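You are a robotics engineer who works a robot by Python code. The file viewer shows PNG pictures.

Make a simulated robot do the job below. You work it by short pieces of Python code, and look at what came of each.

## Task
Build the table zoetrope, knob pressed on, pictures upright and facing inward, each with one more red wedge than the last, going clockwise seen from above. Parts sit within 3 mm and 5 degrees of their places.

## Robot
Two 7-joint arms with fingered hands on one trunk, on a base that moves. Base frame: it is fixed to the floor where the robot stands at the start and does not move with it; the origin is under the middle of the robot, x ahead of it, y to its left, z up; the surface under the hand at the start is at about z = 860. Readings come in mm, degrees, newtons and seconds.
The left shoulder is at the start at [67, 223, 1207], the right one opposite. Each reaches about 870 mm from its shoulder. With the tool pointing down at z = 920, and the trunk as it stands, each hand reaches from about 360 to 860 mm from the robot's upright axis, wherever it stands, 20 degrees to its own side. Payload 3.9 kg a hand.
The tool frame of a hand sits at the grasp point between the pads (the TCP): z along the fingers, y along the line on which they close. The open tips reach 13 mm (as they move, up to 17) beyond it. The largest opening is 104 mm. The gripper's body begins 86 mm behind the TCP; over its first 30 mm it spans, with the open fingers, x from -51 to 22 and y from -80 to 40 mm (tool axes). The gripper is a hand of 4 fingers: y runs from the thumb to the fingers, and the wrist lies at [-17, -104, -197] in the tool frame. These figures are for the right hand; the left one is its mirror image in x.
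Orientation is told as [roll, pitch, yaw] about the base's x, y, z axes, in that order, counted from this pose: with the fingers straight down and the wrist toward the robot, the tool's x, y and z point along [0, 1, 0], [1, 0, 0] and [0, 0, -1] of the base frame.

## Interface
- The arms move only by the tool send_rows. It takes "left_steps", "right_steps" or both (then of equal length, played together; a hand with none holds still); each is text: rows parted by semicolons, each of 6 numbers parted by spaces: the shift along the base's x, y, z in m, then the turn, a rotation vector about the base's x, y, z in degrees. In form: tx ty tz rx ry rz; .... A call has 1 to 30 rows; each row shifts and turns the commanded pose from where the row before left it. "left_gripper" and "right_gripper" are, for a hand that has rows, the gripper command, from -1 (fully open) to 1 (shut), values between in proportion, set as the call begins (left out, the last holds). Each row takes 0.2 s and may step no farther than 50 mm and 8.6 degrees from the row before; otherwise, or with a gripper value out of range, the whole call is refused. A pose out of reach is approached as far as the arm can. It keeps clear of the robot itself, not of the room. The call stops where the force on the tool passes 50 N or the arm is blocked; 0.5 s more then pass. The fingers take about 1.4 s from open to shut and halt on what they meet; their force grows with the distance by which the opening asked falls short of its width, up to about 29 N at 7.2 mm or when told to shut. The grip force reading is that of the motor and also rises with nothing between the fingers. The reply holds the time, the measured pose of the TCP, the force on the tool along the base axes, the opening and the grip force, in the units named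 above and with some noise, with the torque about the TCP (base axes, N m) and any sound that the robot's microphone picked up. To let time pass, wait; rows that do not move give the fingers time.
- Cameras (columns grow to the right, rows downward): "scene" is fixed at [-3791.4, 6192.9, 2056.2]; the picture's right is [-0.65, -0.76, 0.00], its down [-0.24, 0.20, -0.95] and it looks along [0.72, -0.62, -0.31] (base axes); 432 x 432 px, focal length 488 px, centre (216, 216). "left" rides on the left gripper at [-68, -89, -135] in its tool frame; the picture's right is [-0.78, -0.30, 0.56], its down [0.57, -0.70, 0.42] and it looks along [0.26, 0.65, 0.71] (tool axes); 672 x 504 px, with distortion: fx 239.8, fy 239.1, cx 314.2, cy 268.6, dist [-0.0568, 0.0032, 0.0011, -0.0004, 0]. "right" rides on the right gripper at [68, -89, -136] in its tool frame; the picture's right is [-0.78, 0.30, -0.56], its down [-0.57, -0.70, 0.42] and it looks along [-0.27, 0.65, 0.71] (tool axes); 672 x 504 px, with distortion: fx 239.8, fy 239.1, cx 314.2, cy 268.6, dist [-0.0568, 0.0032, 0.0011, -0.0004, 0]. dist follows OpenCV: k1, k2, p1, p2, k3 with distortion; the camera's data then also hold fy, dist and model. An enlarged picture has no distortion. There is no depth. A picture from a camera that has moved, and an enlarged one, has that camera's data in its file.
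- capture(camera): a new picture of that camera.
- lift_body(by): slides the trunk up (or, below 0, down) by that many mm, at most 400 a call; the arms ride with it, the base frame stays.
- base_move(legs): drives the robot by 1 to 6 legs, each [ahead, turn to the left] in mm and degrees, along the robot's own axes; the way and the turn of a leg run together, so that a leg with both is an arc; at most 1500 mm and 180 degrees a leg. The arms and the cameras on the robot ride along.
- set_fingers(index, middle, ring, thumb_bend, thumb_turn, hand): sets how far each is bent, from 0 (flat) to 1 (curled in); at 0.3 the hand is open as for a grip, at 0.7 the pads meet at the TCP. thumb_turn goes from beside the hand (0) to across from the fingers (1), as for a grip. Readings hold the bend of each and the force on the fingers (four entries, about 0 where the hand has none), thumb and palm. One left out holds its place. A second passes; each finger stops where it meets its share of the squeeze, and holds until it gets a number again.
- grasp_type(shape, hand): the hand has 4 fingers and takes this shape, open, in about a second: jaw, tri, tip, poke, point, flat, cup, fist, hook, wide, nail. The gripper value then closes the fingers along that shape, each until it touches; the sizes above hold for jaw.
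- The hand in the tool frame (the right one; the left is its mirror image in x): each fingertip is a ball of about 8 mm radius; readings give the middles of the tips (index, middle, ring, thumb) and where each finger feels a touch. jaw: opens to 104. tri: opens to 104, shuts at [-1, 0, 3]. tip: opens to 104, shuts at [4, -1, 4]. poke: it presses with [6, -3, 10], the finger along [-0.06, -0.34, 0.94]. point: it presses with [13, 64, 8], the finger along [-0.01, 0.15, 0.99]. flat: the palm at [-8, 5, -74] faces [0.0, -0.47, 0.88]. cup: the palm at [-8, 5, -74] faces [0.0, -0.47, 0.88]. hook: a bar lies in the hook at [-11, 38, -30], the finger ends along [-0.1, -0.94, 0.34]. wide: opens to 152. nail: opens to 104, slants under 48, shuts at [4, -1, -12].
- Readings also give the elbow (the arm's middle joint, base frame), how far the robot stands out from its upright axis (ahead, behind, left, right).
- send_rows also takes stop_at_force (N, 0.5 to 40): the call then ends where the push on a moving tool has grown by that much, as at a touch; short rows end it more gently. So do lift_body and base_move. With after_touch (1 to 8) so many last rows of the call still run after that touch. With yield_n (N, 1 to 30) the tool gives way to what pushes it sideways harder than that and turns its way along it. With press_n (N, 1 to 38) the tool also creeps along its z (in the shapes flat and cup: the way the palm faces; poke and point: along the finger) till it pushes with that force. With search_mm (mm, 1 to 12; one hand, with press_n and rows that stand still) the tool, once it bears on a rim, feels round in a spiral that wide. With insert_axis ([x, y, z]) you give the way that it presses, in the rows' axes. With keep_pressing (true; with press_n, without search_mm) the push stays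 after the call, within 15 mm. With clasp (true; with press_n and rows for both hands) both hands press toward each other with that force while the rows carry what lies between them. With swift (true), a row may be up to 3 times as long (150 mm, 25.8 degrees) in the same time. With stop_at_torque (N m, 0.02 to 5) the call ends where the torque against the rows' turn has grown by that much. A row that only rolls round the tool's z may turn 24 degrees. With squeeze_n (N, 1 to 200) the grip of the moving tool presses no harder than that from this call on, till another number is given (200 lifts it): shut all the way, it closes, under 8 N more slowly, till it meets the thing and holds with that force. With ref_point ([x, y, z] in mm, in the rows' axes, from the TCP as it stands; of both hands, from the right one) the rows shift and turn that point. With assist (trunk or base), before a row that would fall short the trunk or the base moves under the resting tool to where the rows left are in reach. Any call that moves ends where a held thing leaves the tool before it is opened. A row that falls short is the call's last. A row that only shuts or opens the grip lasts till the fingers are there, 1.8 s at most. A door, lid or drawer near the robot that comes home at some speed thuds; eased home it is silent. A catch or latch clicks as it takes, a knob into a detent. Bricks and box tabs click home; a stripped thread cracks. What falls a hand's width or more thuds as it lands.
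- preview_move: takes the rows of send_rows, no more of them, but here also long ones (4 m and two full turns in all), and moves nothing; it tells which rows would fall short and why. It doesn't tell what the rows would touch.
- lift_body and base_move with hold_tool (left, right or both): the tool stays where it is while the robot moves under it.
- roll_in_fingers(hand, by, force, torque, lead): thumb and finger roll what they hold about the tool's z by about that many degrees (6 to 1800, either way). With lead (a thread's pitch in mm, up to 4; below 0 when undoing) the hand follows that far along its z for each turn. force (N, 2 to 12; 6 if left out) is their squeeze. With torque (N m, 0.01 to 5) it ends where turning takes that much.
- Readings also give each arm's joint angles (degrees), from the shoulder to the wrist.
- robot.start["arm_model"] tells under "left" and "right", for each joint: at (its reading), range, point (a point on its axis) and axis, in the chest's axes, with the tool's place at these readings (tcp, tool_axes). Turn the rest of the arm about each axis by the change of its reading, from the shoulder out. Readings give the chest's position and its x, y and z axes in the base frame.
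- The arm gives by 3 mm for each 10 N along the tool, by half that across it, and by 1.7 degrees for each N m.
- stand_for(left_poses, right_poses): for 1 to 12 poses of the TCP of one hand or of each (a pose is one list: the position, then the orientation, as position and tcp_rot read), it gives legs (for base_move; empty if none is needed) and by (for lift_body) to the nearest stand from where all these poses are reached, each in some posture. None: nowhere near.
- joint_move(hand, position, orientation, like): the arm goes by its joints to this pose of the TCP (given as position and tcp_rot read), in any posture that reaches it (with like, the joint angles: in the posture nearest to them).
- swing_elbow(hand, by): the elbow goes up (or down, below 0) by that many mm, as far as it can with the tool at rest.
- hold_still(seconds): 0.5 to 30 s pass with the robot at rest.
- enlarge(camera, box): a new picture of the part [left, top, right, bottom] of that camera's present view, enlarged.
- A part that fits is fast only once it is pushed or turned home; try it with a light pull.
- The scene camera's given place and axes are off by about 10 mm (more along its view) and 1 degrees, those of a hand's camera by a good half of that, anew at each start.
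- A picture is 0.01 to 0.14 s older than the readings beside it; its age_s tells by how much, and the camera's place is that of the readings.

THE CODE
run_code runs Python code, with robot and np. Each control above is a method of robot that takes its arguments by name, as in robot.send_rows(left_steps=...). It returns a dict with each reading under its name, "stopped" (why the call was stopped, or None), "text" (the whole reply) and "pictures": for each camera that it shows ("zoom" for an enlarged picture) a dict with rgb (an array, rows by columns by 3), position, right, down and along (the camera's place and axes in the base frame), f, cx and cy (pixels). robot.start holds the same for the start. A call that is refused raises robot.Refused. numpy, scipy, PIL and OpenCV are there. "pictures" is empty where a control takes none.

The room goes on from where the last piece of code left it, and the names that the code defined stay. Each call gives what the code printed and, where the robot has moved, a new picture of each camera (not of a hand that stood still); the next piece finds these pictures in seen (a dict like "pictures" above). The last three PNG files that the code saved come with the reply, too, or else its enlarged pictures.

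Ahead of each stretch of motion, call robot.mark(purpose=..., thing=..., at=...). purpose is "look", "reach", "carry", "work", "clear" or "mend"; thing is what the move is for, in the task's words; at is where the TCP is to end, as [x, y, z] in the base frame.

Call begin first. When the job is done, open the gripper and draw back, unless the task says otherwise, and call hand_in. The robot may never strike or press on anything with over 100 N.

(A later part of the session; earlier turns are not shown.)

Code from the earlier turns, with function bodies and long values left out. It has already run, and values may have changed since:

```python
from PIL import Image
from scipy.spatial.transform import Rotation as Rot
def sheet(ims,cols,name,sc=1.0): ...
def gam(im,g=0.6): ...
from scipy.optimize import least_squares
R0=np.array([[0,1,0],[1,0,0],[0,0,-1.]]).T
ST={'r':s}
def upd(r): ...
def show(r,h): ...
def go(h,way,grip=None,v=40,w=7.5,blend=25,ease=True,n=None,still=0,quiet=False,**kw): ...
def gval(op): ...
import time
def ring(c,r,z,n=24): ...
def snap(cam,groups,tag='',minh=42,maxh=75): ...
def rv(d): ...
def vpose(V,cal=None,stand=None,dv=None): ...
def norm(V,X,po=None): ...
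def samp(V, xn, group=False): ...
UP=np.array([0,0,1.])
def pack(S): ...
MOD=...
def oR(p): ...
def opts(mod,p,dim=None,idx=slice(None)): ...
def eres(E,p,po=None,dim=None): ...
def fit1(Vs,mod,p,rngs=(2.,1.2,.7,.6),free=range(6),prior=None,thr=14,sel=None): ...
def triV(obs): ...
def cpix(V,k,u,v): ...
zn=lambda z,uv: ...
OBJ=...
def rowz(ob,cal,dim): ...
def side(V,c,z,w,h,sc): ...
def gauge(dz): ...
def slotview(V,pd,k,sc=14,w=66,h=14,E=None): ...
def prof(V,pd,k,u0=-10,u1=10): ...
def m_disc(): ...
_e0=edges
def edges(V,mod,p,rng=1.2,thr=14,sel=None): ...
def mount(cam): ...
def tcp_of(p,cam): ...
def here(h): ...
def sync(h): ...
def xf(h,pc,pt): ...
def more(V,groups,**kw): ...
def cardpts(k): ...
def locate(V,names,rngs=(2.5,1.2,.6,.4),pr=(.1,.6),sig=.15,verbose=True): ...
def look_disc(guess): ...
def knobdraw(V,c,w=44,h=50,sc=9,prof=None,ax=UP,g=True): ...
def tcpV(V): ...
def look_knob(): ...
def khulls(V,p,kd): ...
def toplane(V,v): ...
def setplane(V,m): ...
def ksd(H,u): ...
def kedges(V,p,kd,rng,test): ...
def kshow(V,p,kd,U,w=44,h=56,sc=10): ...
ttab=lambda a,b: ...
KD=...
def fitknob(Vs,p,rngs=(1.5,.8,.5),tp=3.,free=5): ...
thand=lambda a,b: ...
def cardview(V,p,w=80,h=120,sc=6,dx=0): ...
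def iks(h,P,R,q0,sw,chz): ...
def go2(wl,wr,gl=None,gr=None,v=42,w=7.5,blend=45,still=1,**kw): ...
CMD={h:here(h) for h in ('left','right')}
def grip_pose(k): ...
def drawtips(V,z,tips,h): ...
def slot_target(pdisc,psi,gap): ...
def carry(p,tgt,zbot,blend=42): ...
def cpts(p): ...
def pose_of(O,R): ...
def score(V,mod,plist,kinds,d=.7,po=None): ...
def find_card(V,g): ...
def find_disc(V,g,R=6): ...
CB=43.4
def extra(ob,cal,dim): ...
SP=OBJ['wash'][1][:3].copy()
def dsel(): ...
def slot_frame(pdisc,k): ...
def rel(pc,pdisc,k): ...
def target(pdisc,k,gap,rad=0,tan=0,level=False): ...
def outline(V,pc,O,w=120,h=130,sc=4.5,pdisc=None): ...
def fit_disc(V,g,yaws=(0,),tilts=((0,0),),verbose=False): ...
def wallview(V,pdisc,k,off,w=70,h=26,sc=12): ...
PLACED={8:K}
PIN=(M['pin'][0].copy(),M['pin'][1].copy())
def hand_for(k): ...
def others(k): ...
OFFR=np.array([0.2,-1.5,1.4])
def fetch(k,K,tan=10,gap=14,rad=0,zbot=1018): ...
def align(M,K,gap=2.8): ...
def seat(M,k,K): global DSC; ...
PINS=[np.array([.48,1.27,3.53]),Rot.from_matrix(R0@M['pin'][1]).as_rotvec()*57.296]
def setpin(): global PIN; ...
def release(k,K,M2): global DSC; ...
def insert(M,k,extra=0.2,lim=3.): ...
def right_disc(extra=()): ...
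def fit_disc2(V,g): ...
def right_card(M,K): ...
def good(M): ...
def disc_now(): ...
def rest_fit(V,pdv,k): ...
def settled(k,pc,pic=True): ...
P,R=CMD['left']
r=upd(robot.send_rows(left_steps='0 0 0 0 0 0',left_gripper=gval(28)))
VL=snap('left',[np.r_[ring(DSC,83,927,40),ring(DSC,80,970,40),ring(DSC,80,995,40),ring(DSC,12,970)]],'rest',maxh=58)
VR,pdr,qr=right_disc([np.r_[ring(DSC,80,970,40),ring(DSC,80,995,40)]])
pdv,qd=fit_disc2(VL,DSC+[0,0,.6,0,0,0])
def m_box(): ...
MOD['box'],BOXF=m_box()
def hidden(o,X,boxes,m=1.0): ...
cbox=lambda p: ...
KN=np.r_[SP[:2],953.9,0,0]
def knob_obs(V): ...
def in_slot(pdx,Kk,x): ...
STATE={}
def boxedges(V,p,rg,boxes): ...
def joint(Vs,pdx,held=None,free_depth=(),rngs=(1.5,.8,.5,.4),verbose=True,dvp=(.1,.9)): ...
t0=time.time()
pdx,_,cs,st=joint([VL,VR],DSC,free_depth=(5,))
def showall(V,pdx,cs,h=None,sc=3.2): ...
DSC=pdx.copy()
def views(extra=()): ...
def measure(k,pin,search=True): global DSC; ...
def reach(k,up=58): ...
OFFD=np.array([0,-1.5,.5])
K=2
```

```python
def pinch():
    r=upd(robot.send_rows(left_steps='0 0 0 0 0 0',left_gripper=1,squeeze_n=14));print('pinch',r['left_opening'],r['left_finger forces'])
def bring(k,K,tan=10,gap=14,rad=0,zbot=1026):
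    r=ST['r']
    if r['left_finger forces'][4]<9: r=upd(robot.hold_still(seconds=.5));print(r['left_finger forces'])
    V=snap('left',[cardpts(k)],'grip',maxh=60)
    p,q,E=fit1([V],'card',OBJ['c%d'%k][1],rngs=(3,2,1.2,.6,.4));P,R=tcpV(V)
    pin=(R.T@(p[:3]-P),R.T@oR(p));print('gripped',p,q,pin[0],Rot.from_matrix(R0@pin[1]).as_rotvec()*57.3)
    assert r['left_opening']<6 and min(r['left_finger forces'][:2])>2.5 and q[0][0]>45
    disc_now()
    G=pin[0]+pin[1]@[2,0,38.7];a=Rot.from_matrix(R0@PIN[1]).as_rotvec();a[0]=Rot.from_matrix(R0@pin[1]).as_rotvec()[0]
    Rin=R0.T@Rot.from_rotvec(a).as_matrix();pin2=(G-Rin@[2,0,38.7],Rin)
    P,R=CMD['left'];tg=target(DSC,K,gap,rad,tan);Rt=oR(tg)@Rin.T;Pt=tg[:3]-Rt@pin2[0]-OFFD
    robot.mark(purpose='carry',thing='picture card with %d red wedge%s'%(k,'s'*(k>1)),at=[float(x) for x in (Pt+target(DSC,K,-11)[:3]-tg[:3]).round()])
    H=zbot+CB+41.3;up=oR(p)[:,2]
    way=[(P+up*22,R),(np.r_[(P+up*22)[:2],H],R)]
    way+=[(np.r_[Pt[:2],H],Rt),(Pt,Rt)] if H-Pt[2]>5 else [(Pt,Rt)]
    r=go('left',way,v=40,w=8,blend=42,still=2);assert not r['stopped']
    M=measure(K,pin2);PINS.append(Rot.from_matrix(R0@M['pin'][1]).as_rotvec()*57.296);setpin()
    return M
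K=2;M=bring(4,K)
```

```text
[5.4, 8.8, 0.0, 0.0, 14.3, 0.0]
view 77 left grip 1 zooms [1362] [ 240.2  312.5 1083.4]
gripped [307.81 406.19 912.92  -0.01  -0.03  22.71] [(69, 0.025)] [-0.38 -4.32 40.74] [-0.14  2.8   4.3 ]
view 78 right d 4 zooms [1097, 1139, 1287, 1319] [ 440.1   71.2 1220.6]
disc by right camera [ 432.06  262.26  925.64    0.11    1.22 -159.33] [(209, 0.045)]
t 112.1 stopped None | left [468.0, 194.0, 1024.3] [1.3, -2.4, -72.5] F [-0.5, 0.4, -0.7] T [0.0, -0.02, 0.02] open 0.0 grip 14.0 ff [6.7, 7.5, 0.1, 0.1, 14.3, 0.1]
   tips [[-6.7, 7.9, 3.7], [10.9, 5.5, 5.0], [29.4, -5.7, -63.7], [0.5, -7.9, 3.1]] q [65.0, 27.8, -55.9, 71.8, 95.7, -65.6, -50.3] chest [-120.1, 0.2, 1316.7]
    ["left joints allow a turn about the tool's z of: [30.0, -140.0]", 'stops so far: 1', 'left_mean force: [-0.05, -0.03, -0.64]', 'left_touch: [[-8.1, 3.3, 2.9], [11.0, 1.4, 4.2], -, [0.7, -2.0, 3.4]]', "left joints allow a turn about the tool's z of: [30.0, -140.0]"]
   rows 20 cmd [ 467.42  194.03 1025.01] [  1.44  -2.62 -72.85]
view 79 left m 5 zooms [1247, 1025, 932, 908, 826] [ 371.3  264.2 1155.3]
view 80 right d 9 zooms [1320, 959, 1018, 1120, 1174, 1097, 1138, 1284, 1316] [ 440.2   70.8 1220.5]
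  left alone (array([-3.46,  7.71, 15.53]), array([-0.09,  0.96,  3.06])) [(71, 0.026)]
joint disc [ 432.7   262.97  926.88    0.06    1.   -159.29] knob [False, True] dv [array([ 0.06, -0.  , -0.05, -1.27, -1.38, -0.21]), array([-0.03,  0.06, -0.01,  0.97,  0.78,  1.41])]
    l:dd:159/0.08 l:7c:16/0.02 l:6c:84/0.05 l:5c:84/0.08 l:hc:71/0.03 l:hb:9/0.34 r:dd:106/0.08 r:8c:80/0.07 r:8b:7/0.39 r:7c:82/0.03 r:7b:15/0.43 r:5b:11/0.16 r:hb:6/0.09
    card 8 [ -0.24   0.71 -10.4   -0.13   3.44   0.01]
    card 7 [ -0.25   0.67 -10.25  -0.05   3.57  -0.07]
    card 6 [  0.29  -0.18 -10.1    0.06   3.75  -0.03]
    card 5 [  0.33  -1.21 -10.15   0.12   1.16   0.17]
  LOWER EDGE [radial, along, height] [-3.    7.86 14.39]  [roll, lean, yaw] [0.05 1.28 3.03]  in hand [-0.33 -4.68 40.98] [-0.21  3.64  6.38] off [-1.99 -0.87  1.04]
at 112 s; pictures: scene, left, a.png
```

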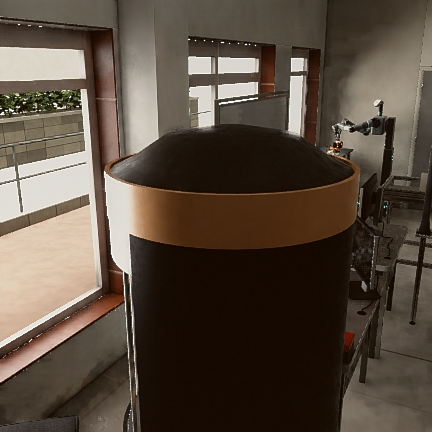

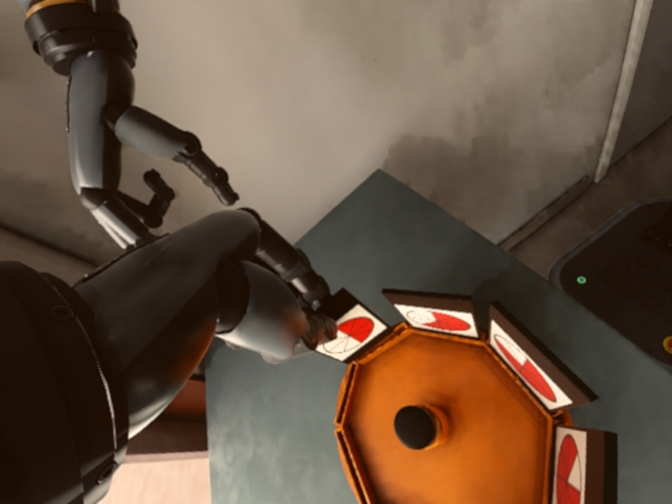

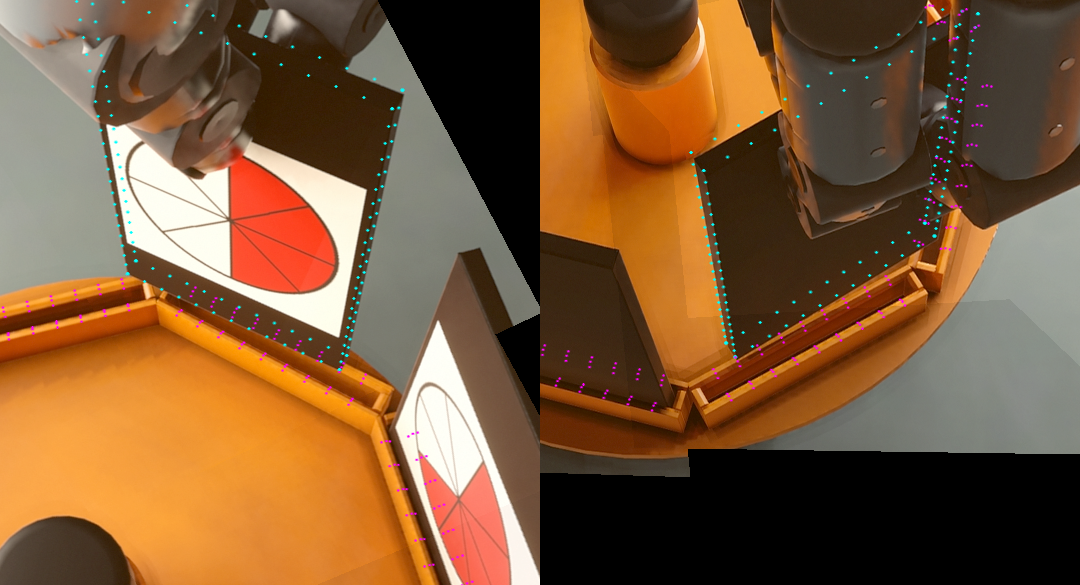

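```python
MOD['box']['b'][:,1]=np.where(abs(abs(MOD['box']['b'][:,1])-27.5)<1e-6,np.sign(MOD['box']['b'][:,1])*27.8,MOD['box']['b'][:,1])
def joint(Vs,pdx,held=None,free_depth=(),rngs=(1.5,.8,.5,.4),verbose=True,dvp=(.1,.9)):
    pdx=pdx.copy();ks=list(STATE);cs={k:STATE[k][1].copy() for k in ks};h=None if held is None else held.copy()
    for V in Vs: V.setdefault('dv',np.zeros(6))
    ko=[knob_obs(V) for V in Vs]
    for rg in rngs:
        cp={k:pose_of(*in_slot(pdx,STATE[k][0],cs[k])) for k in ks}
        if h is not None:cp['h']=h
        Es=[]
        for i,V in enumerate(Vs):
            o=vpose(V)[0];kb=(np.r_[SP[:2],915,0,0,0],[-13,-13,0],[13,13,60])
            X=opts('disc',pdx);Es.append((i,'d',edges(V,'disc',pdx,min(rg,.8),sel=~hidden(o,X,[cbox(c) for c in cp.values()],.15)&~hidden(o,X,[kb]))))
            for k,c in cp.items():
                ob=[cbox(x) for j,x in cp.items() if j!=k]+[kb]
                if (o-c[:3])@oR(c)[:,0]<-20: Es.append((i,k,edges(V,'card',c,rg*1.3,sel=~hidden(o,opts('card',c),ob))))
                Es.append((i,k,boxedges(V,c,max(rg*1.3,1.2 if k=='h' else .7),ob)))
        Es=[e for e in Es if len(e[2]['idx'])>3];c_=max(.1,rg/5);nv=len(Vs);ne=len(Es)
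        x0=np.r_[np.zeros(ne),pdx,np.concatenate([V['dv'] for V in Vs]),np.concatenate([cs[k] for k in ks]+[[]]),h if h is not None else []]
        pol=[MOD[E['mod']]['pol'][E['idx']] for i,k,E in Es]
        def f(x):
            bi=x[:ne];x=x[ne:]
            d=x[:6];dv=x[6:6+6*nv].reshape(-1,6);cc=dict(zip(ks,x[6+6*nv:6+6*nv+6*len(ks)].reshape(-1,6)))
            P={k:pose_of(*in_slot(d,STATE[k][0],cc[k])) for k in ks};P['d']=d;P['h']=x[-6:]
            po=[vpose(V,dv=a) for V,a in zip(Vs,dv)];res=[bi/.06]
            for (i,k,E),b,pl in zip(Es,bi,pol):
                e=eres(E,P[k],po[i])-b*pl;c=max(c_,.3) if E['mod']=='box' else c_
                res.append(np.sign(e)*c*np.sqrt(np.log1p((e/c)**2))/(.2 if E['mod']=='box' else .15))
            for V,q,a in zip(Vs,po,ko):
                if a is not None: res.append((norm(V,KN[:3]+UP*14,q)-a)*((KN[:3]-q[0])@q[1][2])/.12)
            res.append((dv/([dvp[0]]*3+[dvp[1]]*3)).ravel())
            z=oR(d)[:,2];res.append((d[:3]-SP-[-5*z[0],-5*z[1],15.85+9*np.hypot(z[0],z[1])])/[.2,.2,.12])
            for k in ks: res.append((cc[k]-[-.07*cc[k][4],0,-10.5,0,0,0])/[.1,.5,3 if k in free_depth else .15,1.5 if k in free_depth else .15,4,.4])
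            return np.concatenate(res)
        o=least_squares(f,x0,x_scale='jac',max_nfev=8);bi=o.x[:ne];x=o.x[ne:];pdx=x[:6].copy()
        for V,a in zip(Vs,x[6:6+6*nv].reshape(-1,6)):V['dv']=a.copy()
        cs=dict(zip(ks,x[6+6*nv:6+6*nv+6*len(ks)].reshape(-1,6).copy()))
        if h is not None:h=x[-6:].copy()
    P={k:pose_of(*in_slot(pdx,STATE[k][0],cs[k])) for k in ks};P['d']=pdx;P['h']=h
    st=[(Vs[i]['cam'][0],k,E['mod'][0],len(E['idx']),round(float(np.median(abs(eres(E,P[k])-b*pl))*1.5),2),b) for (i,k,E),b,pl in zip(Es,bi,pol)]
    if verbose:
        print('joint disc',pdx,'knob',[a is not None for a in ko],'dv',[V['dv'] for V in Vs]);print('   ',' '.join('%s:%s%s:%d/%.2f(%.2f)'%x for x in st))
        for k in ks:print('    card',k,cs[k])
    return pdx,h,cs,st
pdx,pc,cs,st=joint([M['V'],M['Vr']],DSC,M['pc'],rngs=(1.5,1,.6,.4,.4));B,ang=rel(pc,pdx,K);print(B,ang)
O=slot_frame(pdx,K)[0]+UP*30
sheet([outline(M['V'],pc,O,pdisc=pdx,w=90,h=100,sc=7),outline(M['Vr'],pc,O,pdisc=pdx,w=90,h=100,sc=7)],2,'a.png')
```

```text
joint disc [ 432.62  262.91  926.96    0.17    1.23 -159.33] knob [True, True] dv [array([ 0.11, -0.  , -0.07, -0.59, -1.71, -1.08]), array([-0.07,  0.02,  0.01,  0.91,  1.17,  1.32])]
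    l:dd:127/0.05(0.04) l:7c:44/0.03(0.00) l:6c:84/0.01(0.02) l:5c:84/0.03(0.03) l:hc:71/0.03(0.02) l:hb:18/0.14(-0.03) r:dd:103/0.11(-0.03) r:8c:81/0.03(-0.05) r:8b:23/0.24(-0.07) r:7c:82/0.02(-0.03) r:7b:20/0.06(-0.04) r:5b:20/0.10(-0.03) r:hb:8/0.12(-0.02)
    card 8 [ -0.24   0.55 -10.46  -0.09   3.35  -0.03]
    card 7 [ -0.33   0.53 -10.25  -0.01   3.36  -0.04]
    card 6 [ -0.29   0.19 -10.5   -0.02   3.45  -0.05]
    card 5 [  0.04  -0.51 -10.61  -0.02   1.06   0.16]
[-2.6   8.71 13.15] [0.05 1.42 3.03]
at 112 s; pictures: a.png
```

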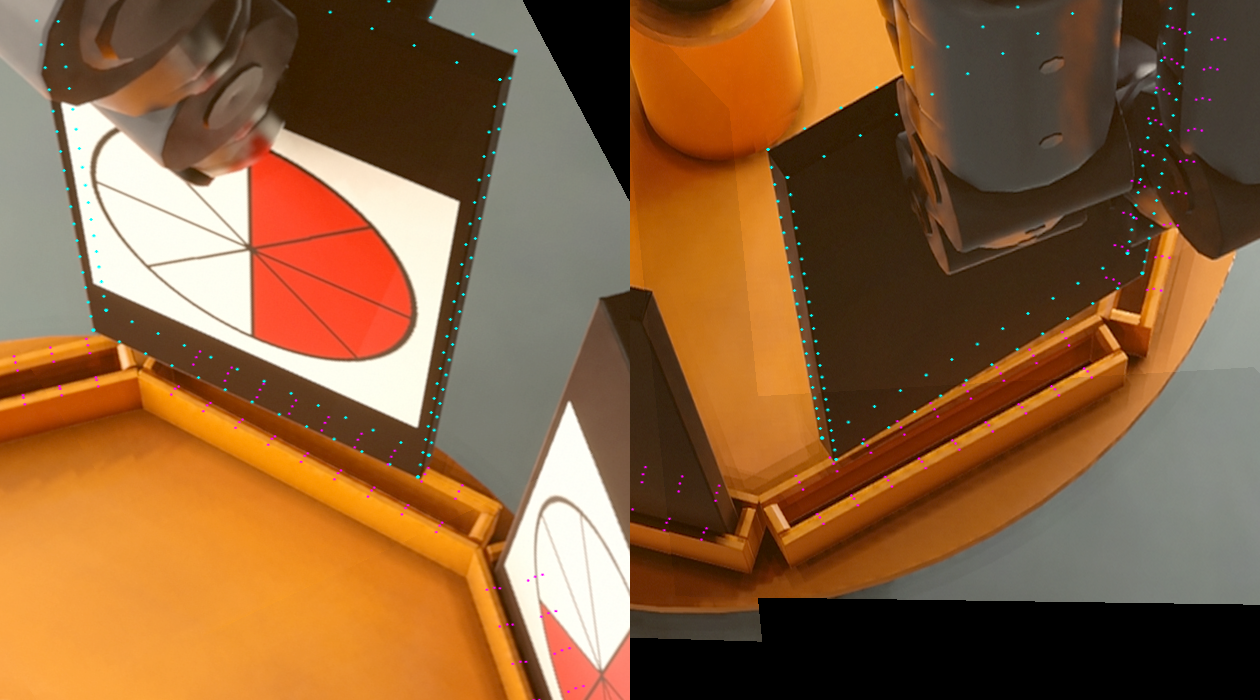

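```python
LEAN=-1.2
def target(pdisc,k,gap,rad=0,tan=0):
    return pose_of(*in_slot(pdisc,k,np.array([rad,tan,gap,0,LEAN,0])))
def measure(k,pin,search=True):
    global DSC
    P,R=here('left');g=pose_of(P+R@pin[0],R@pin[1])
    V,Vr,dl,dr=views([cpts(g)])
    pc,qc,E=find_card(V,g) if search else fit1([V],'card',g,rngs=(2,1.2,.6,.4))
    if not search and (qc[0][0]<45 or qc[0][1]>.07): pc,qc,E=find_card(V,g)
    V['dv']=np.r_[0,0,0,dl];Vr['dv']=np.r_[0,0,0,dr];pc[:3]+=dl
    print('  left alone',rel(pc,DSC,k),qc)
    pdx,pc,cs,st=joint([V,Vr],DSC,pc,rngs=(1.5,1,.6),verbose=False)
    for j in cs:STATE[j]=(STATE[j][0],cs[j])
    pdx,pc,cs,st=joint([V,Vr],pdx,pc,rngs=(1,.6,.4,.4));DSC=pdx.copy()
    for j in cs:STATE[j]=(STATE[j][0],cs[j])
    B,ang=rel(pc,pdx,k);P,R=tcpV(V);pin=(R.T@(pc[:3]-P),R.T@oR(pc));off=P-CMD['left'][0]
    print('  LOWER EDGE [radial, along, height]',B,' [roll, lean, yaw]',ang,' in hand',pin[0],Rot.from_matrix(R0@pin[1]).as_rotvec()*57.3,'off',off)
    O=slot_frame(pdx,k)[0]+UP*(22+max(B[2],0)*.5)
    sheet([outline(W,pc,O,pdisc=pdx,w=90,h=100,sc=7) for W in (V,Vr)],2,'a.png')
    qd=min((s_[4],s_[3]) for s_ in st if s_[1]=='d')[::-1]
    return dict(V=V,pc=pc,pd=pdx,B=B,ang=ang,pin=pin,qc=qc[0],qd=qd,off=off,Vr=Vr)
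def good(M): return abs(M['B'][0])+abs(M['ang'][2])*.48<1.05 and abs(M['B'][1])<1.1 and abs(M['ang'][1]-LEAN)<1.2 and abs(M['ang'][0])<1.2 and M['qc'][0]>44 and M['qd'][1]<.11
DSC=pdx.copy()
for j in cs:STATE[j]=(STATE[j][0],cs[j])
M.update(pc=pc,pd=pdx,B=B,ang=ang)
M=align(M,K,gap=3.3)
if good(M): M2=seat(M,4,K)
```

```text
t 113.2 None [0.1, 0.1, -0.4]
view 81 left m 5 zooms [1260, 1047, 954, 940, 847] [ 364.4  271.7 1141. ]
view 82 right d 9 zooms [1304, 959, 1018, 1120, 1174, 1097, 1138, 1284, 1316] [ 440.3   70.9 1220.5]
  left alone (array([-0.24, -1.18,  5.68]), array([-1.24, -1.43, -0.22])) [(69, 0.025)]
joint disc [ 432.71  262.99  927.01    0.16    1.38 -159.32] knob [True, True] dv [array([ 0.12, -0.07, -0.07,  0.8 , -0.05, -1.06]), array([-0.03,  0.04,  0.03,  0.99,  1.02,  1.29])]
    l:dd:110/0.04(0.03) l:7c:16/0.04(0.03) l:6c:84/0.01(0.02) l:5c:84/0.03(0.02) l:hc:69/0.03(0.02) l:hb:11/0.21(-0.01) r:dd:66/0.09(-0.09) r:8c:57/0.05(-0.05) r:8b:18/0.29(-0.02) r:7c:82/0.03(-0.03) r:7b:20/0.06(-0.04) r:5b:21/0.10(-0.01) r:hb:4/0.06(0.00)
    card 8 [ -0.22   0.67 -10.51  -0.02   3.3   -0.08]
    card 7 [ -0.17   0.59 -10.2    0.04   3.23  -0.06]
    card 6 [ -0.3    0.27 -10.5   -0.02   3.43  -0.01]
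    card 5 [  0.08  -0.47 -10.56  -0.05   1.01   0.12]
  LOWER EDGE [radial, along, height] [ 0.31 -0.36  3.69]  [roll, lean, yaw] [-0.94 -1.35 -0.31]  in hand [-0.81 -4.45 41.06] [-0.79  3.49  6.2 ] off [-0.65 -0.7   0.59]
t 115.0 stopped None | left [460.3, 191.9, 999.4] [1.6, -5.0, -75.7] F [0.1, -1.0, -0.2] T [0.01, 0.0, 0.05] open 0.0 grip 14.1 ff [6.9, 7.5, 0.1, 0.1, 14.4, 0.0]
   tips [[-6.9, 8.2, 3.5], [10.9, 5.5, 5.0], [30.0, -3.7, -63.9], [0.5, -7.9, 3.1]] q [62.0, 26.7, -54.8, 69.9, 97.5, -65.5, -57.2] chest [-120.3, 0.5, 1316.7]
    ["left joints allow a turn about the tool's z of: [30.0, -160.0]", 'stops so far: 1', 'left_touch: [[-8.4, 3.5, 2.4], [10.6, 1.1, 4.5], -, [0.7, -2.1, 3.2]]', "left joints allow a turn about the tool's z of: [30.0, -160.0]"]
view 83 left m 7 zooms [1247, 996, 914, 961, 860, 849, 777] [ 364.6  272.4 1124.8]
view 84 right d 9 zooms [1307, 959, 1018, 1119, 1165, 1097, 1138, 1287, 1319] [ 440.    71.  1220.6]
  left alone (array([-0.14, -0.74, -8.94]), array([-0.63, -1.83,  0.06])) [(69, 0.023)]
joint disc [ 432.86  262.73  926.87   -0.58    0.94 -159.1 ] knob [True, True] dv [array([ 0.09,  0.04, -0.08,  1.11, -0.39, -0.02]), array([ 0.02, -0.04,  0.05,  0.65,  1.55,  0.2 ])]
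    l:dd:107/0.04(0.03) l:7c:24/0.02(0.01) l:6c:84/0.01(0.02) l:5c:84/0.02(0.02) l:hc:69/0.03(0.02) l:hb:10/0.19(-0.01) r:dd:53/0.07(-0.01) r:8c:56/0.04(-0.06) r:8b:17/0.26(-0.04) r:7c:84/0.03(-0.04) r:7b:19/0.07(-0.01) r:5b:21/0.06(-0.06) r:hb:8/0.19(-0.04)
    card 8 [ -0.17   0.53 -10.42  -0.06   3.26  -0.04]
    card 7 [ -0.18   0.22 -10.38   0.05   3.32   0.05]
    card 6 [ -0.35   0.   -10.5    0.09   3.39  -0.09]
    card 5 [  0.02  -0.61 -10.4    0.05   0.8    0.05]
  LOWER EDGE [radial, along, height] [ -0.01  -0.2  -10.01]  [roll, lean, yaw] [-0.16 -2.35 -0.25]  in hand [-0.66 -4.48 40.59] [-0.35  3.22  6.5 ] off [-0.56 -0.7   0.45]
at 115 s; pictures: scene, left, a.png
```

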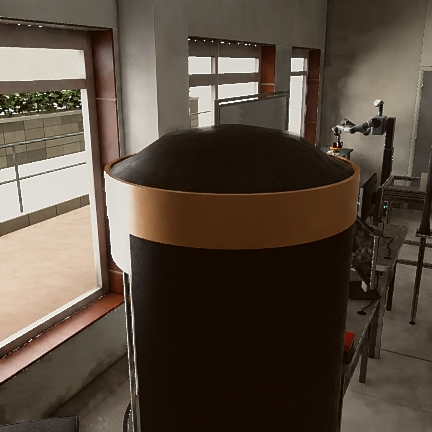

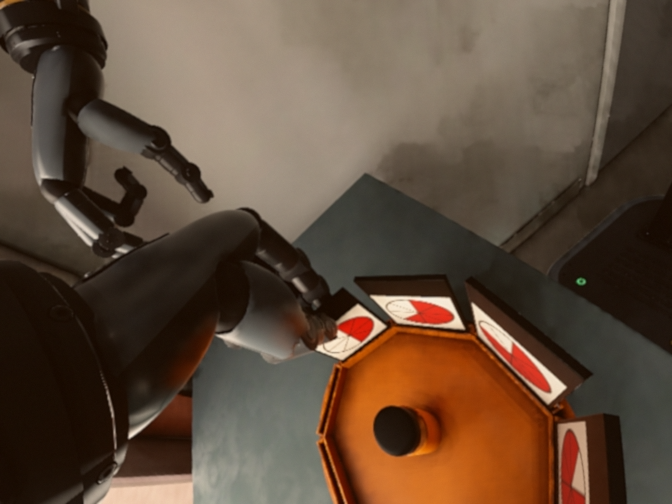

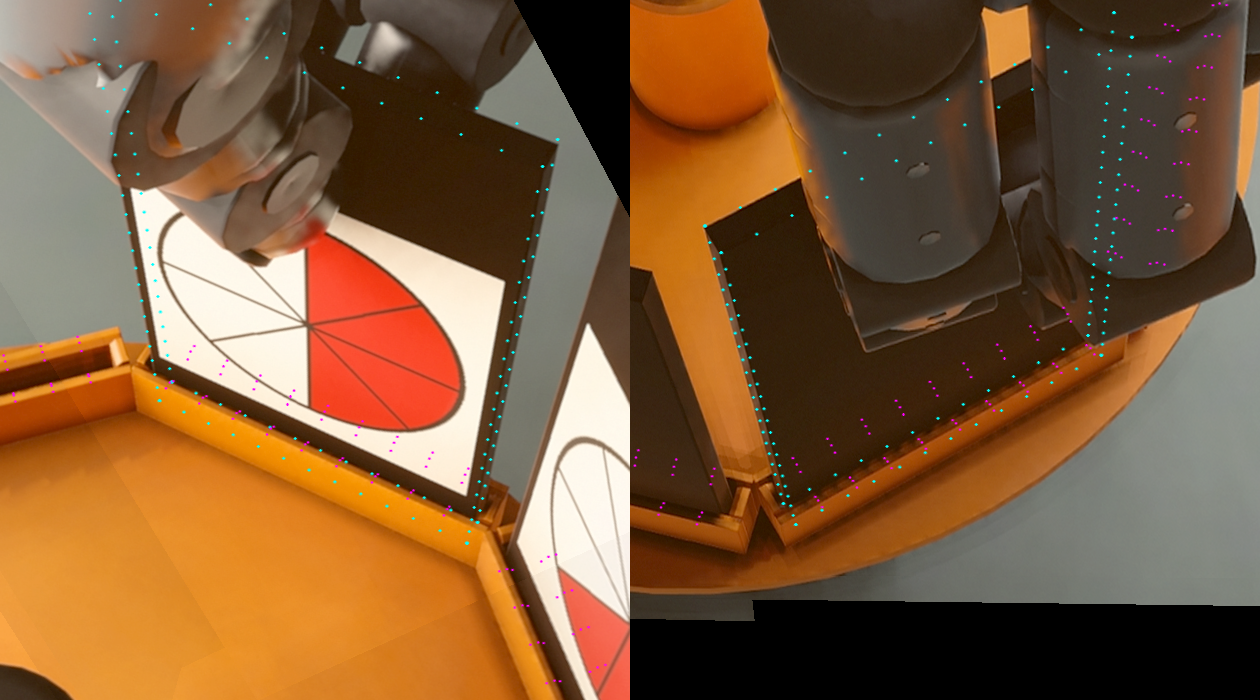

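```python
def survey(free=()):
    global DSC
    V,Vr,dl,dr=views();V['dv']=np.r_[0,0,0,dl];Vr['dv']=np.r_[0,0,0,dr]
    for k in STATE:   # coarse search of each card's lean
        Kk=STATE[k][0];al=np.arange(-3.6,3.7,.3);pl=[pose_of(*in_slot(DSC,Kk,np.array([-.07*a,STATE[k][1][1],-10.5,0,a,0]))) for a in al];sc=0
        for W in (V,Vr):
            if (vpose(W)[0]-pl[12][:3])@oR(pl[12])[:,0]<-20: sc=sc+score(W,'card',pl,['cream'],1.)
        if np.max(sc)>500:
            a=al[int(np.argmax(sc))];STATE[k]=(Kk,np.array([-.07*a,STATE[k][1][1],-10.5,0,a,0]))
    pdx,_,cs,st=joint([V,Vr],DSC,rngs=(1.5,1,.6),verbose=False,free_depth=free)
    for j in cs:STATE[j]=(STATE[j][0],cs[j])
    pdx,_,cs,st=joint([V,Vr],pdx,rngs=(1,.6,.4),free_depth=free);DSC=pdx.copy()
    for j in cs:STATE[j]=(STATE[j][0],cs[j])
    return V,Vr
def release(k,K,M2):
    assert M2['B'][2]<-9.3
    robot.mark(purpose='clear',thing='card %d'%k,at=[float(x) for x in (CMD['left'][0]+UP*45).round()])
    r=upd(robot.send_rows(left_steps='0 0 0 0 0 0',left_gripper=gval(28)));print('open',r['left_opening'],r['stopped'],[l for l in r['text'].split('\n') if 'heard' in l])
    PLACED[k]=K;STATE[k]=(K,np.r_[M2['B'],M2['ang']]);survey(free=(k,))
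    assert STATE[k][1][2]<-9 and r['left_opening']>20
release(4,K,M2)
reach(3);pinch()
K=3;M=bring(3,K)
```

```text
open 28.4 None []
view 85 left m 6 zooms [996, 914, 962, 860, 849, 777] [ 364.8  272.5 1124.5]
view 86 right d 8 zooms [959, 1019, 1120, 1165, 1097, 1139, 1287, 1319] [ 440.2   71.1 1220.6]
joint disc [ 432.97  262.92  927.04   -0.25    1.19 -158.94] knob [True, True] dv [array([ 0.06,  0.02,  0.05,  0.54, -0.31,  0.57]), array([ 0.01,  0.01, -0.07,  0.45,  1.07,  0.51])]
    l:dd:146/0.12(-0.00) l:7c:13/0.01(0.01) l:6c:84/0.05(0.01) l:5c:84/0.06(0.03) l:4c:59/0.05(0.05) l:4b:6/0.47(0.03) r:dd:46/0.13(-0.09) r:8c:58/0.03(-0.06) r:8b:18/0.27(-0.02) r:7c:82/0.02(-0.04) r:7b:22/0.18(-0.04) r:5b:23/0.04(-0.01) r:4b:5/0.22(0.01)
    card 8 [ -0.23   0.63 -10.51  -0.14   3.33  -0.18]
    card 7 [ -0.11   0.43 -10.4    0.05   3.49  -0.16]
    card 6 [  0.11  -0.24 -10.33   0.08   3.69   0.02]
    card 5 [  0.21  -1.09 -10.28   0.1    0.17   0.16]
    card 4 [  0.14  -0.22 -10.29   0.38  -2.46  -0.01]
t 120.2 stopped None | left [297.3, 661.5, 992.2] [0.2, -2.7, 18.0] F [0.2, -0.2, 0.2] T [-0.02, -0.03, 0.01] open 28.6 grip 0.1 ff [0.0, 0.0, 0.0, 0.1, 0.0, 0.1]
   tips [[-9.3, 21.7, 3.8], [10.9, 22.3, 4.2], [30.8, -6.6, -54.2], [1.2, -22.4, 3.1]] q [31.8, 76.8, -46.5, 88.8, 67.2, -35.9, 20.8] chest [-120.4, 0.4, 1316.7]
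    ["left joints allow a turn about the tool's z of: [60.0, -140.0]", 'stops so far: 1', "left joints allow a turn about the tool's z of: [60.0, -140.0]"]
   rows 17 cmd [298.34 662.66 992.68] [ 0.15 -2.87 18.  ]
view 87 left at3 1 zooms [1379] [ 227.8  568.6 1122.6]
locate 87 [-0.    0.01 -0.01  0.16 -0.2   0.73] [('c3', 62, 0.02)]
grip point in tool [-0.5  -1.14  2.42] off [ 0.06 -0.49  0.83]
pinch 1.7 [6.6, 5.7, 0.0, 0.1, 12.2, 0.1]
view 88 left grip 1 zooms [1379] [ 227.8  568.7 1122.6]
gripped [295.63 661.16 952.43   0.37   0.13  22.62] [(69, 0.018)] [-0.51 -4.99 40.24] [0.34 2.95 4.69]
view 89 right d 4 zooms [1097, 1138, 1287, 1319] [ 440.1   71.2 1220.6]
disc by right camera [ 432.02  262.44  925.73   -0.      1.24 -159.07] [(175, 0.042)]
t 126.5 stopped None | left [503.0, 240.7, 1024.8] [0.8, -4.9, -28.2] F [-0.2, -0.2, -0.1] T [0.01, 0.03, 0.01] open 1.1 grip 14.2 ff [6.7, 5.3, 0.0, 0.1, 12.1, 0.1]
   tips [[-7.3, 6.4, 4.3], [11.1, 6.4, 3.0], [30.2, -4.6, -64.6], [-1.0, -9.4, 1.1]] q [60.2, 35.1, -61.7, 84.0, 62.8, -47.4, 7.7] chest [-119.6, -0.8, 1317.9]
    ["left joints allow a turn about the tool's z of: [50.0, -130.0]", 'stops so far: 1', 'left_mean force: [0.19, -0.08, -0.38]', 'left_touch: [[-7.9, 1.9, 3.3], [11.2, 0.2, 2.2], -, [-0.5, -2.4, 3.4]]', "left joints allow a turn about the tool's z of: [50.0, -130.0]"]
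   rows 20 cmd [ 505.15  241.64 1025.52] [  0.78  -4.81 -28.2 ]
view 90 left m 5 zooms [1256, 1036, 939, 913, 827] [ 384.1  226.8 1149.8]
view 91 right d 9 zooms [1085, 959, 1018, 1120, 1174, 1097, 1138, 1284, 1316] [ 440.2   70.9 1220.6]
  left alone (array([-3.1 , 10.67, 12.25]), array([-0.27,  0.72,  0.44])) [(68, 0.012)]
joint disc [ 432.49  262.95  926.92   -0.13    1.49 -159.  ] knob [True, True] dv [array([ 0.09,  0.02, -0.06, -0.55, -0.68,  1.1 ]), array([-0.02, -0.03,  0.03,  0.65,  1.49,  0.6 ])]
    l:dd:142/0.04(0.04) l:6c:44/0.01(0.01) l:5c:23/0.03(0.02) l:4c:84/0.05(0.03) l:4b:10/0.10(0.02) l:hc:68/0.03(-0.00) l:hb:20/0.15(-0.07) r:dd:159/0.07(0.02) r:8c:84/0.04(-0.06) r:8b:30/0.15(-0.06) r:7c:82/0.03(-0.03) r:7b:22/0.19(-0.05) r:5b:22/0.05(-0.05) r:4b:23/0.04(-0.05) r:hb:10/0.01(-0.02)
    card 8 [ -0.19   0.27 -10.47   0.05   3.27  -0.02]
    card 7 [ -0.24  -0.03 -10.5    0.1    3.25  -0.07]
    card 6 [ -0.29   0.14 -10.52   0.01   3.17  -0.01]
    card 5 [  0.01  -0.28 -10.47   0.02  -0.09   0.09]
    card 4 [  0.07   0.14 -10.51  -0.15  -2.33  -0.12]
  LOWER EDGE [radial, along, height] [-3.35  9.8  13.23]  [roll, lean, yaw] [0.05 0.71 0.22]  in hand [-0.5  -6.28 39.95] [0.43 4.49 4.4 ] off [-0.58 -1.78 -0.22]
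at 127 s; pictures: scene, left, b.png, a.png
```

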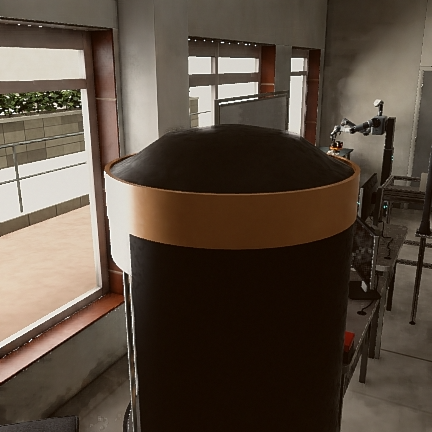

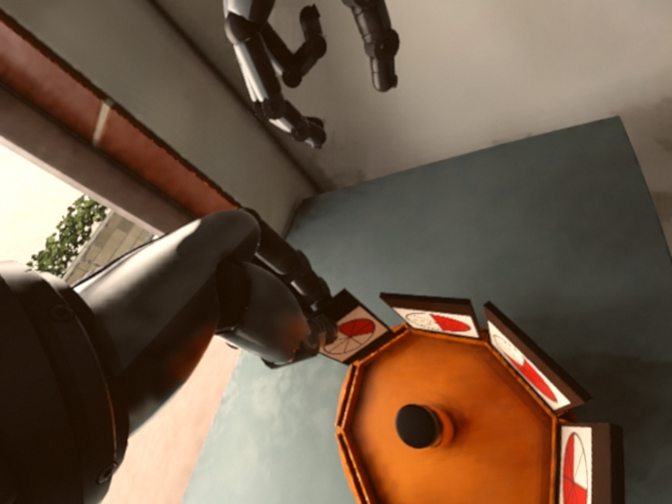

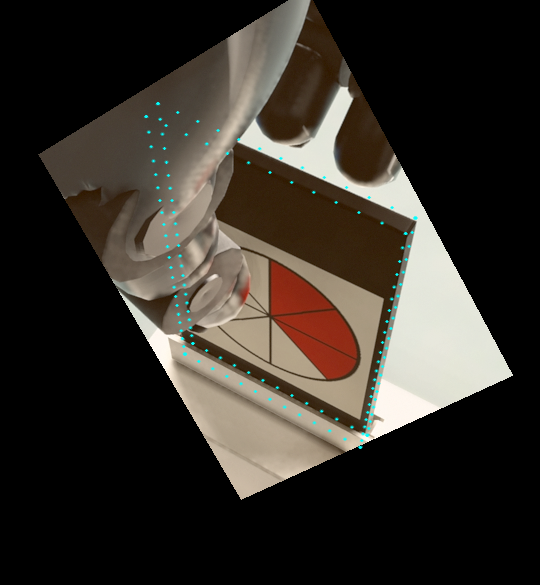

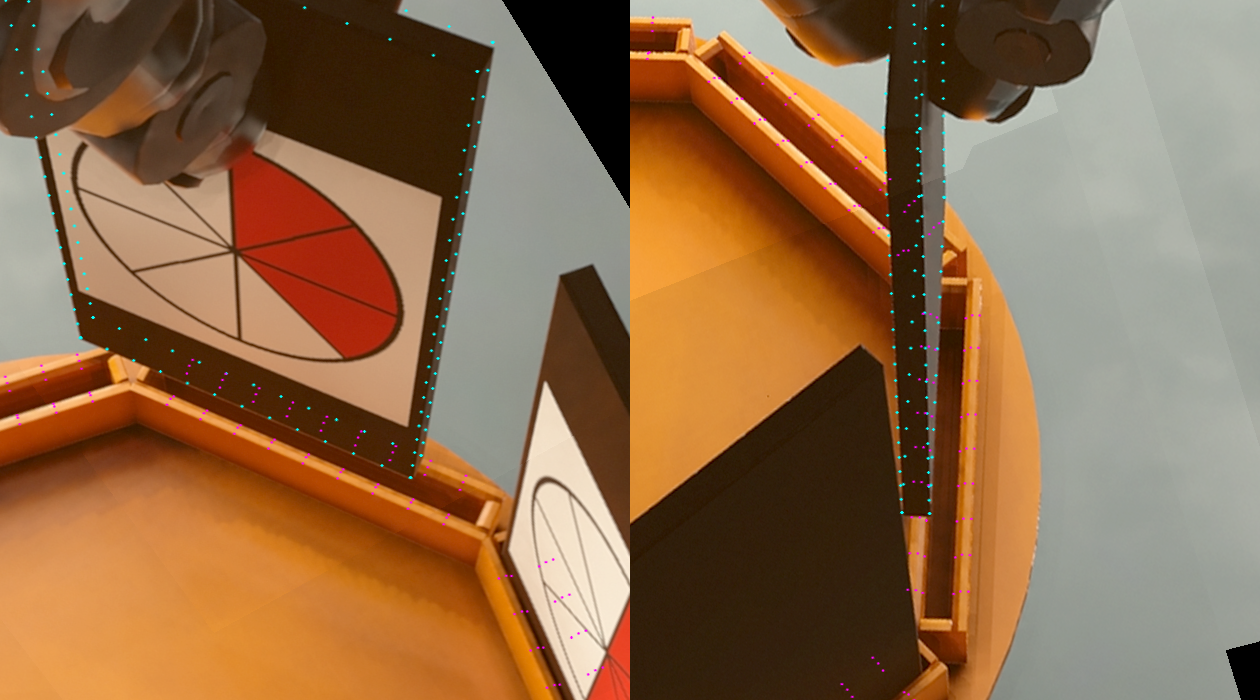

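```python
def setlean(K):
    global LEAN
    Rd=slot_frame(DSC,K)[1];LEAN=float(-0.6+np.degrees(np.arcsin(Rd[2,0])));print('lean target',LEAN)
setlean(K)
M=align(M,K,gap=3.3)
if good(M): M2=seat(M,3,K)
```

```text
lean target 0.3592445710176281
t 127.7 None [-0.5, 0.7, 0.3]
view 92 left m 5 zooms [1245, 1037, 947, 927, 839] [ 381.1  218.8 1140.5]
view 93 right d 9 zooms [1110, 959, 1018, 1120, 1174, 1097, 1138, 1284, 1316] [ 440.1   71.1 1220.6]
  left alone (array([-0.76, -0.58,  4.92]), array([ 0.06, -0.06, -0.21])) [(68, 0.011)]
joint disc [ 432.83  263.14  926.96   -0.06    1.25 -158.99] knob [True, True] dv [array([-0.  ,  0.15,  0.03,  0.09, -0.58,  1.15]), array([ 0.03, -0.11, -0.04,  0.07,  0.67,  1.04])]
    l:dd:160/0.08(0.04) l:6c:20/0.02(0.00) l:4c:84/0.06(0.02) l:4b:14/0.14(-0.02) l:hc:69/0.03(-0.00) l:hb:19/0.18(-0.08) r:dd:159/0.09(-0.01) r:8c:84/0.02(-0.05) r:8b:30/0.23(-0.09) r:7c:82/0.03(-0.03) r:7b:21/0.05(-0.04) r:5b:23/0.08(-0.04) r:4b:22/0.10(-0.03) r:hb:14/0.05(-0.03)
    card 8 [ -0.24   0.56 -10.4   -0.19   3.32  -0.15]
    card 7 [ -0.19   0.49 -10.42  -0.07   3.5   -0.18]
    card 6 [ -0.3    0.39 -10.5   -0.06   4.22  -0.18]
    card 5 [ -0.02  -0.72 -10.48   0.03   0.61   0.19]
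    card 4 [  0.44  -0.34 -10.23   0.1   -2.18   0.03]
  LOWER EDGE [radial, along, height] [-0.49 -0.43  4.39]  [roll, lean, yaw] [ 0.03  0.26 -0.19]  in hand [-0.42 -6.07 40.38] [0.42 4.59 4.43] off [-1.06 -1.46  1.14]
t 129.6 stopped None | left [503.6, 232.5, 999.0] [0.8, -5.2, -28.6] F [-0.1, 0.4, 0.5] T [-0.03, -0.01, -0.02] open 1.1 grip 14.3 ff [6.9, 5.3, 0.0, 0.0, 12.3, 0.0]
   tips [[-7.3, 6.4, 4.3], [11.1, 6.4, 3.0], [30.2, -4.6, -64.6], [-1.0, -9.4, 1.1]] q [58.3, 33.2, -62.8, 82.4, 60.7, -44.8, 7.6] chest [-119.7, -0.7, 1317.9]
    ["left joints allow a turn about the tool's z of: [50.0, -130.0]", 'stops so far: 1', 'left_touch: [[-8.0, 2.4, 3.1], [10.5, 0.5, 3.0], -, [-0.4, -3.4, 3.1]]', "left joints allow a turn about the tool's z of: [50.0, -130.0]"]
view 94 left m 7 zooms [1245, 1021, 938, 987, 882, 873, 797] [ 380.7  219.4 1125.6]
view 95 right d 9 zooms [1144, 959, 1018, 1121, 1175, 1097, 1138, 1287, 1319] [ 440.    71.  1220.6]
  left alone (array([-0.31, -1.05, -9.38]), array([ 0.13, -0.78, -0.11])) [(67, 0.013)]
joint disc [ 432.98  263.17  926.89   -0.46    0.29 -158.93] knob [True, True] dv [array([ 0.03,  0.06, -0.09,  0.6 , -1.29,  0.5 ]), array([-0.  , -0.02,  0.04,  0.77,  1.03,  1.05])]
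    l:dd:159/0.06(0.03) l:6c:26/0.04(-0.03) l:4c:84/0.07(0.02) l:4b:8/0.14(-0.05) l:hc:67/0.02(-0.00) l:hb:19/0.19(-0.08) r:dd:119/0.11(-0.00) r:8c:84/0.02(-0.05) r:8b:29/0.22(-0.10) r:7c:84/0.02(-0.03) r:7b:20/0.06(-0.03) r:5b:23/0.07(-0.03) r:4b:19/0.05(-0.01) r:hb:8/0.06(-0.01)
    card 8 [ -0.2    0.66 -10.38  -0.14   3.19  -0.14]
    card 7 [ -0.16   0.58 -10.41  -0.09   3.36  -0.1 ]
    card 6 [ -0.25   0.49 -10.49  -0.13   4.04  -0.22]
    card 5 [ -0.01  -0.55 -10.49  -0.03   0.57   0.24]
    card 4 [  0.35  -0.63 -10.15   0.05   1.     0.09]
  LOWER EDGE [radial, along, height] [-0.23 -1.14 -9.63]  [roll, lean, yaw] [ 0.26 -0.79 -0.28]  in hand [-0.55 -6.01 40.31] [0.23 4.53 4.48] off [-1.33 -1.87  1.56]
at 130 s; pictures: scene, left, a.png
```

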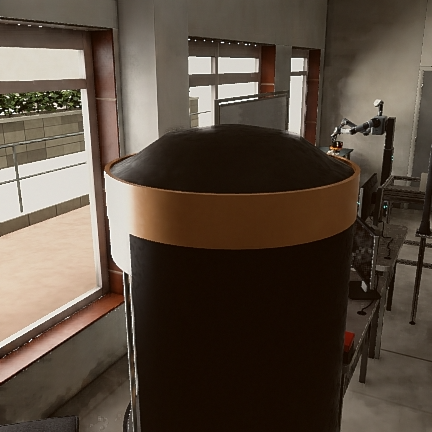

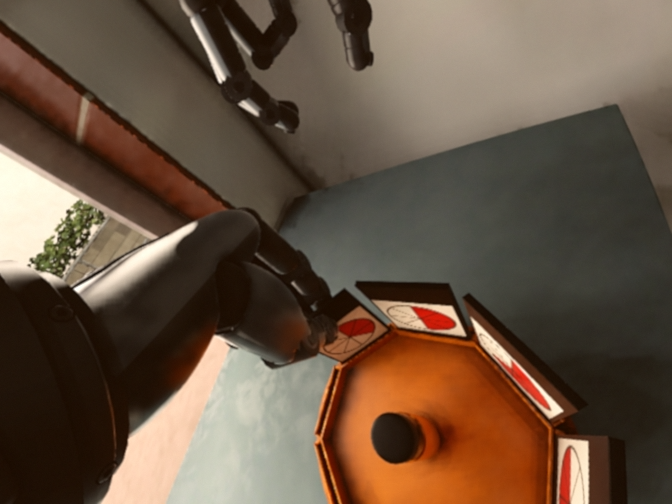

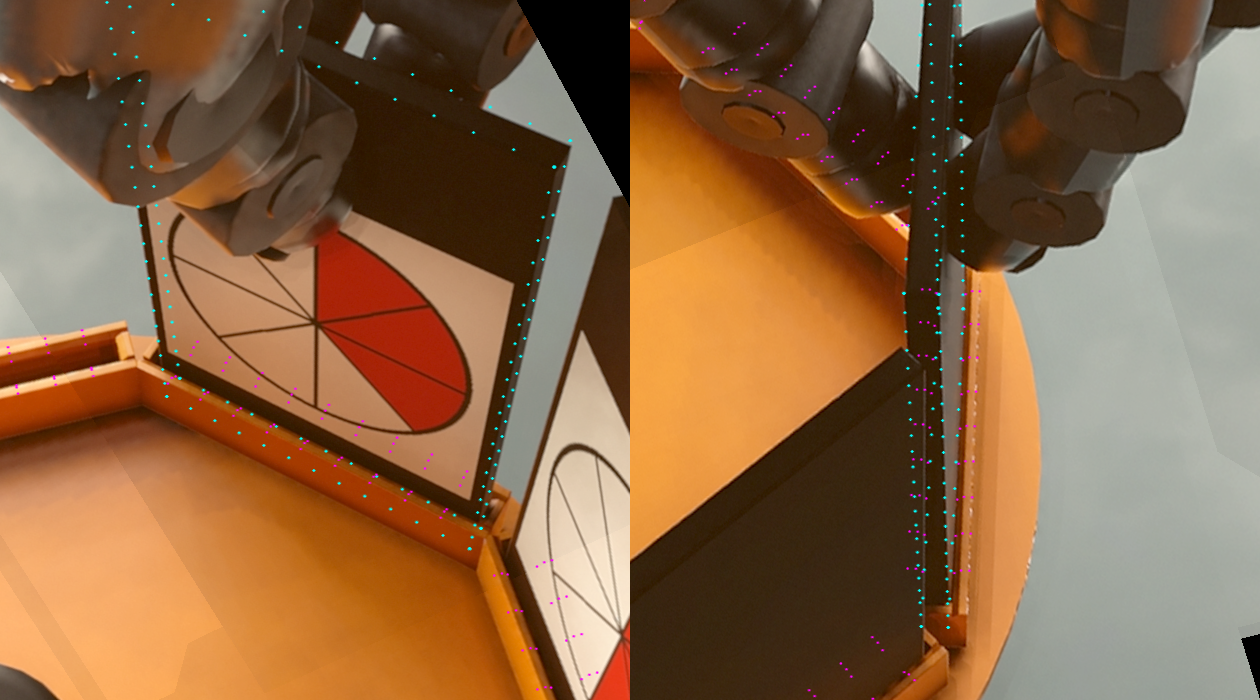

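```python
release(3,K,M2)
reach(2);pinch()
K=4;setlean(K);M=bring(2,K)
```

```text
open 29.1 None []
view 96 left m 6 zooms [1021, 938, 987, 882, 873, 797] [ 381.   219.3 1125.4]
view 97 right d 8 zooms [959, 1018, 1121, 1175, 1097, 1138, 1287, 1319] [ 440.2   71.1 1220.6]
joint disc [ 432.78  263.17  926.98   -0.24    1.08 -159.1 ] knob [True, True] dv [array([-0.05,  0.05, -0.07,  0.65, -0.97,  0.62]), array([ 0.05, -0.05,  0.03,  0.54,  0.6 ,  0.88])]
    l:dd:159/0.05(0.03) l:6c:29/0.02(-0.03) l:5c:36/0.09(-0.01) l:4c:84/0.09(0.02) l:4b:4/0.22(-0.04) l:3c:58/0.10(0.02) l:3b:15/0.30(-0.02) r:dd:119/0.11(0.00) r:8c:84/0.02(-0.05) r:8b:30/0.25(-0.08) r:7c:82/0.02(-0.03) r:7b:20/0.07(-0.03) r:5b:21/0.11(-0.10) r:4b:15/0.11(-0.05) r:3b:12/0.06(-0.05)
    card 8 [ -0.21   0.68 -10.38  -0.19   3.19  -0.12]
    card 7 [ -0.18   0.64 -10.42  -0.11   3.4   -0.08]
    card 6 [ -0.29   0.51 -10.5   -0.08   4.04  -0.21]
    card 5 [ -0.02  -0.66 -10.29  -0.08   1.87   0.12]
    card 4 [  0.29  -0.51 -10.2    0.09   0.36   0.12]
    card 3 [  0.08  -0.97 -10.07   0.27  -1.45  -0.25]
t 134.8 stopped None | left [247.7, 554.6, 952.3] [0.4, -2.8, 17.5] F [0.1, 0.2, 0.5] T [0.0, 0.01, 0.0] open 29.3 grip 0.0 ff [0.1, 0.1, 0.0, 0.1, 0.0, 0.1]
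   tips [[-9.9, 21.8, 3.9], [10.8, 21.7, 4.4], [30.3, -6.4, -53.9], [0.4, -22.7, 1.8]] q [15.3, 83.4, -45.5, 111.1, 37.5, -32.6, 52.4] chest [-120.5, 0.4, 1315.4]
    ["left joints allow a turn about the tool's z of: [20.0, -140.0]", 'stops so far: 1', "left joints allow a turn about the tool's z of: [20.0, -140.0]"]
   rows 16 cmd [249.4  556.5  952.88] [ 0.16 -3.   17.92]
view 98 left at2 1 zooms [1381] [ 177.5  461.6 1084.9]
locate 98 [-0.    0.03 -0.02  0.09 -0.44  0.43] [('c2', 59, 0.02)]
grip point in tool [0.47 0.01 4.4 ] off [-0.82 -1.81  2.75]
pinch 0.3 [5.8, 2.4, 0.0, 0.1, 7.8, 0.0]
lean target 0.48262784952738647
[9.5, 3.5, 0.1, 0.1, 12.6, 0.0]
view 99 left grip 1 zooms [1393] [ 177.6  461.5 1084.8]
gripped [244.93 554.18 913.29   0.48  -2.2   21.72] [(68, 0.02)] [ 0.19 -5.93 41.65] [0.47 0.66 4.09]
view 100 right d 4 zooms [1097, 1138, 1287, 1319] [ 440.1   71.1 1220.6]
disc by right camera [ 432.14  262.36  925.68   -0.48    0.89 -158.99] [(125, 0.059)]
t 140.7 stopped None | left [503.6, 300.5, 1025.8] [0.2, -3.2, 16.5] F [0.4, 0.9, -1.0] T [-0.01, -0.01, -0.01] open 0.0 grip 13.5 ff [7.9, 4.1, 0.0, 0.0, 12.0, 0.0]
   tips [[-7.1, 3.7, 4.2], [11.2, 5.4, 2.6], [30.0, -4.4, -64.3], [0.3, -11.2, 1.7]] q [58.0, 34.8, -63.3, 86.5, 32.0, -65.0, 61.9] chest [-120.0, -0.6, 1314.5]
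    ["left joints allow a turn about the tool's z of: [90.0, -90.0]", 'stops so far: 1', 'left_mean force: [-0.27, 0.32, -0.11]', 'left_touch: [[-6.5, -1.2, 3.9], [10.4, -1.6, 2.7], -, [0.1, -5.0, 2.7]]', "left joints allow a turn about the tool's z of: [90.0, -90.0]"]
   rows 18 cmd [ 504.26  301.57 1026.94] [ 0.14 -3.47 16.89]
view 101 left m 5 zooms [1242, 1050, 951, 916, 836] [ 430.2  209.4 1157.7]
view 102 right d 9 zooms [1004, 959, 1018, 1120, 1174, 1097, 1138, 1284, 1316] [ 440.3   70.8 1220.6]
  left alone (array([-4.33,  7.87, 16.55]), array([-2.1 ,  1.96, -5.18])) [(66, 0.014)]
joint disc [ 432.45  262.85  926.92   -0.51    1.31 -159.1 ] knob [True, True] dv [array([ 0.02, -0.04, -0.05, -0.44, -1.63, -1.34]), array([0.01, 0.02, 0.02, 0.82, 1.18, 0.75])]
    l:dd:118/0.06(0.01) l:8c:59/0.04(0.00) l:8b:9/0.06(-0.04) l:5c:45/0.02(0.00) l:4c:23/0.02(0.01) l:4b:10/0.02(-0.03) l:3c:71/0.07(-0.00) l:3b:25/0.11(-0.05) l:hc:66/0.04(-0.01) l:hb:20/0.16(-0.05) r:dd:138/0.08(0.02) r:8c:84/0.04(-0.06) r:8b:30/0.16(-0.07) r:7c:82/0.02(-0.04) r:7b:15/0.08(0.01) r:5b:18/0.06(-0.05) r:4b:14/0.05(-0.02) r:3b:8/0.05(-0.03) r:hc:67/0.04(-0.02) r:hb:20/0.28(-0.09)
    card 8 [ -0.26   0.45 -10.41   0.09   3.41  -0.01]
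    card 7 [ -0.18   0.07 -10.42   0.14   3.33  -0.05]
    card 6 [ -0.    0.  -10.5   0.    0.   -0. ]
    card 5 [ -0.02  -0.55 -10.47  -0.     0.94   0.06]
    card 4 [ -0.01  -0.05 -10.52  -0.07  -0.13   0.  ]
    card 3 [ -0.05  -0.28 -10.46  -0.01  -1.47  -0.21]
  LOWER EDGE [radial, along, height] [-3.17  8.66 13.83]  [roll, lean, yaw] [-1.63  2.47 -4.88]  in hand [-0.76 -8.46 41.03] [-1.3   4.37 -0.52] off [-0.87 -1.33  0.45]
at 141 s; pictures: scene, left, b.png, a.png
```

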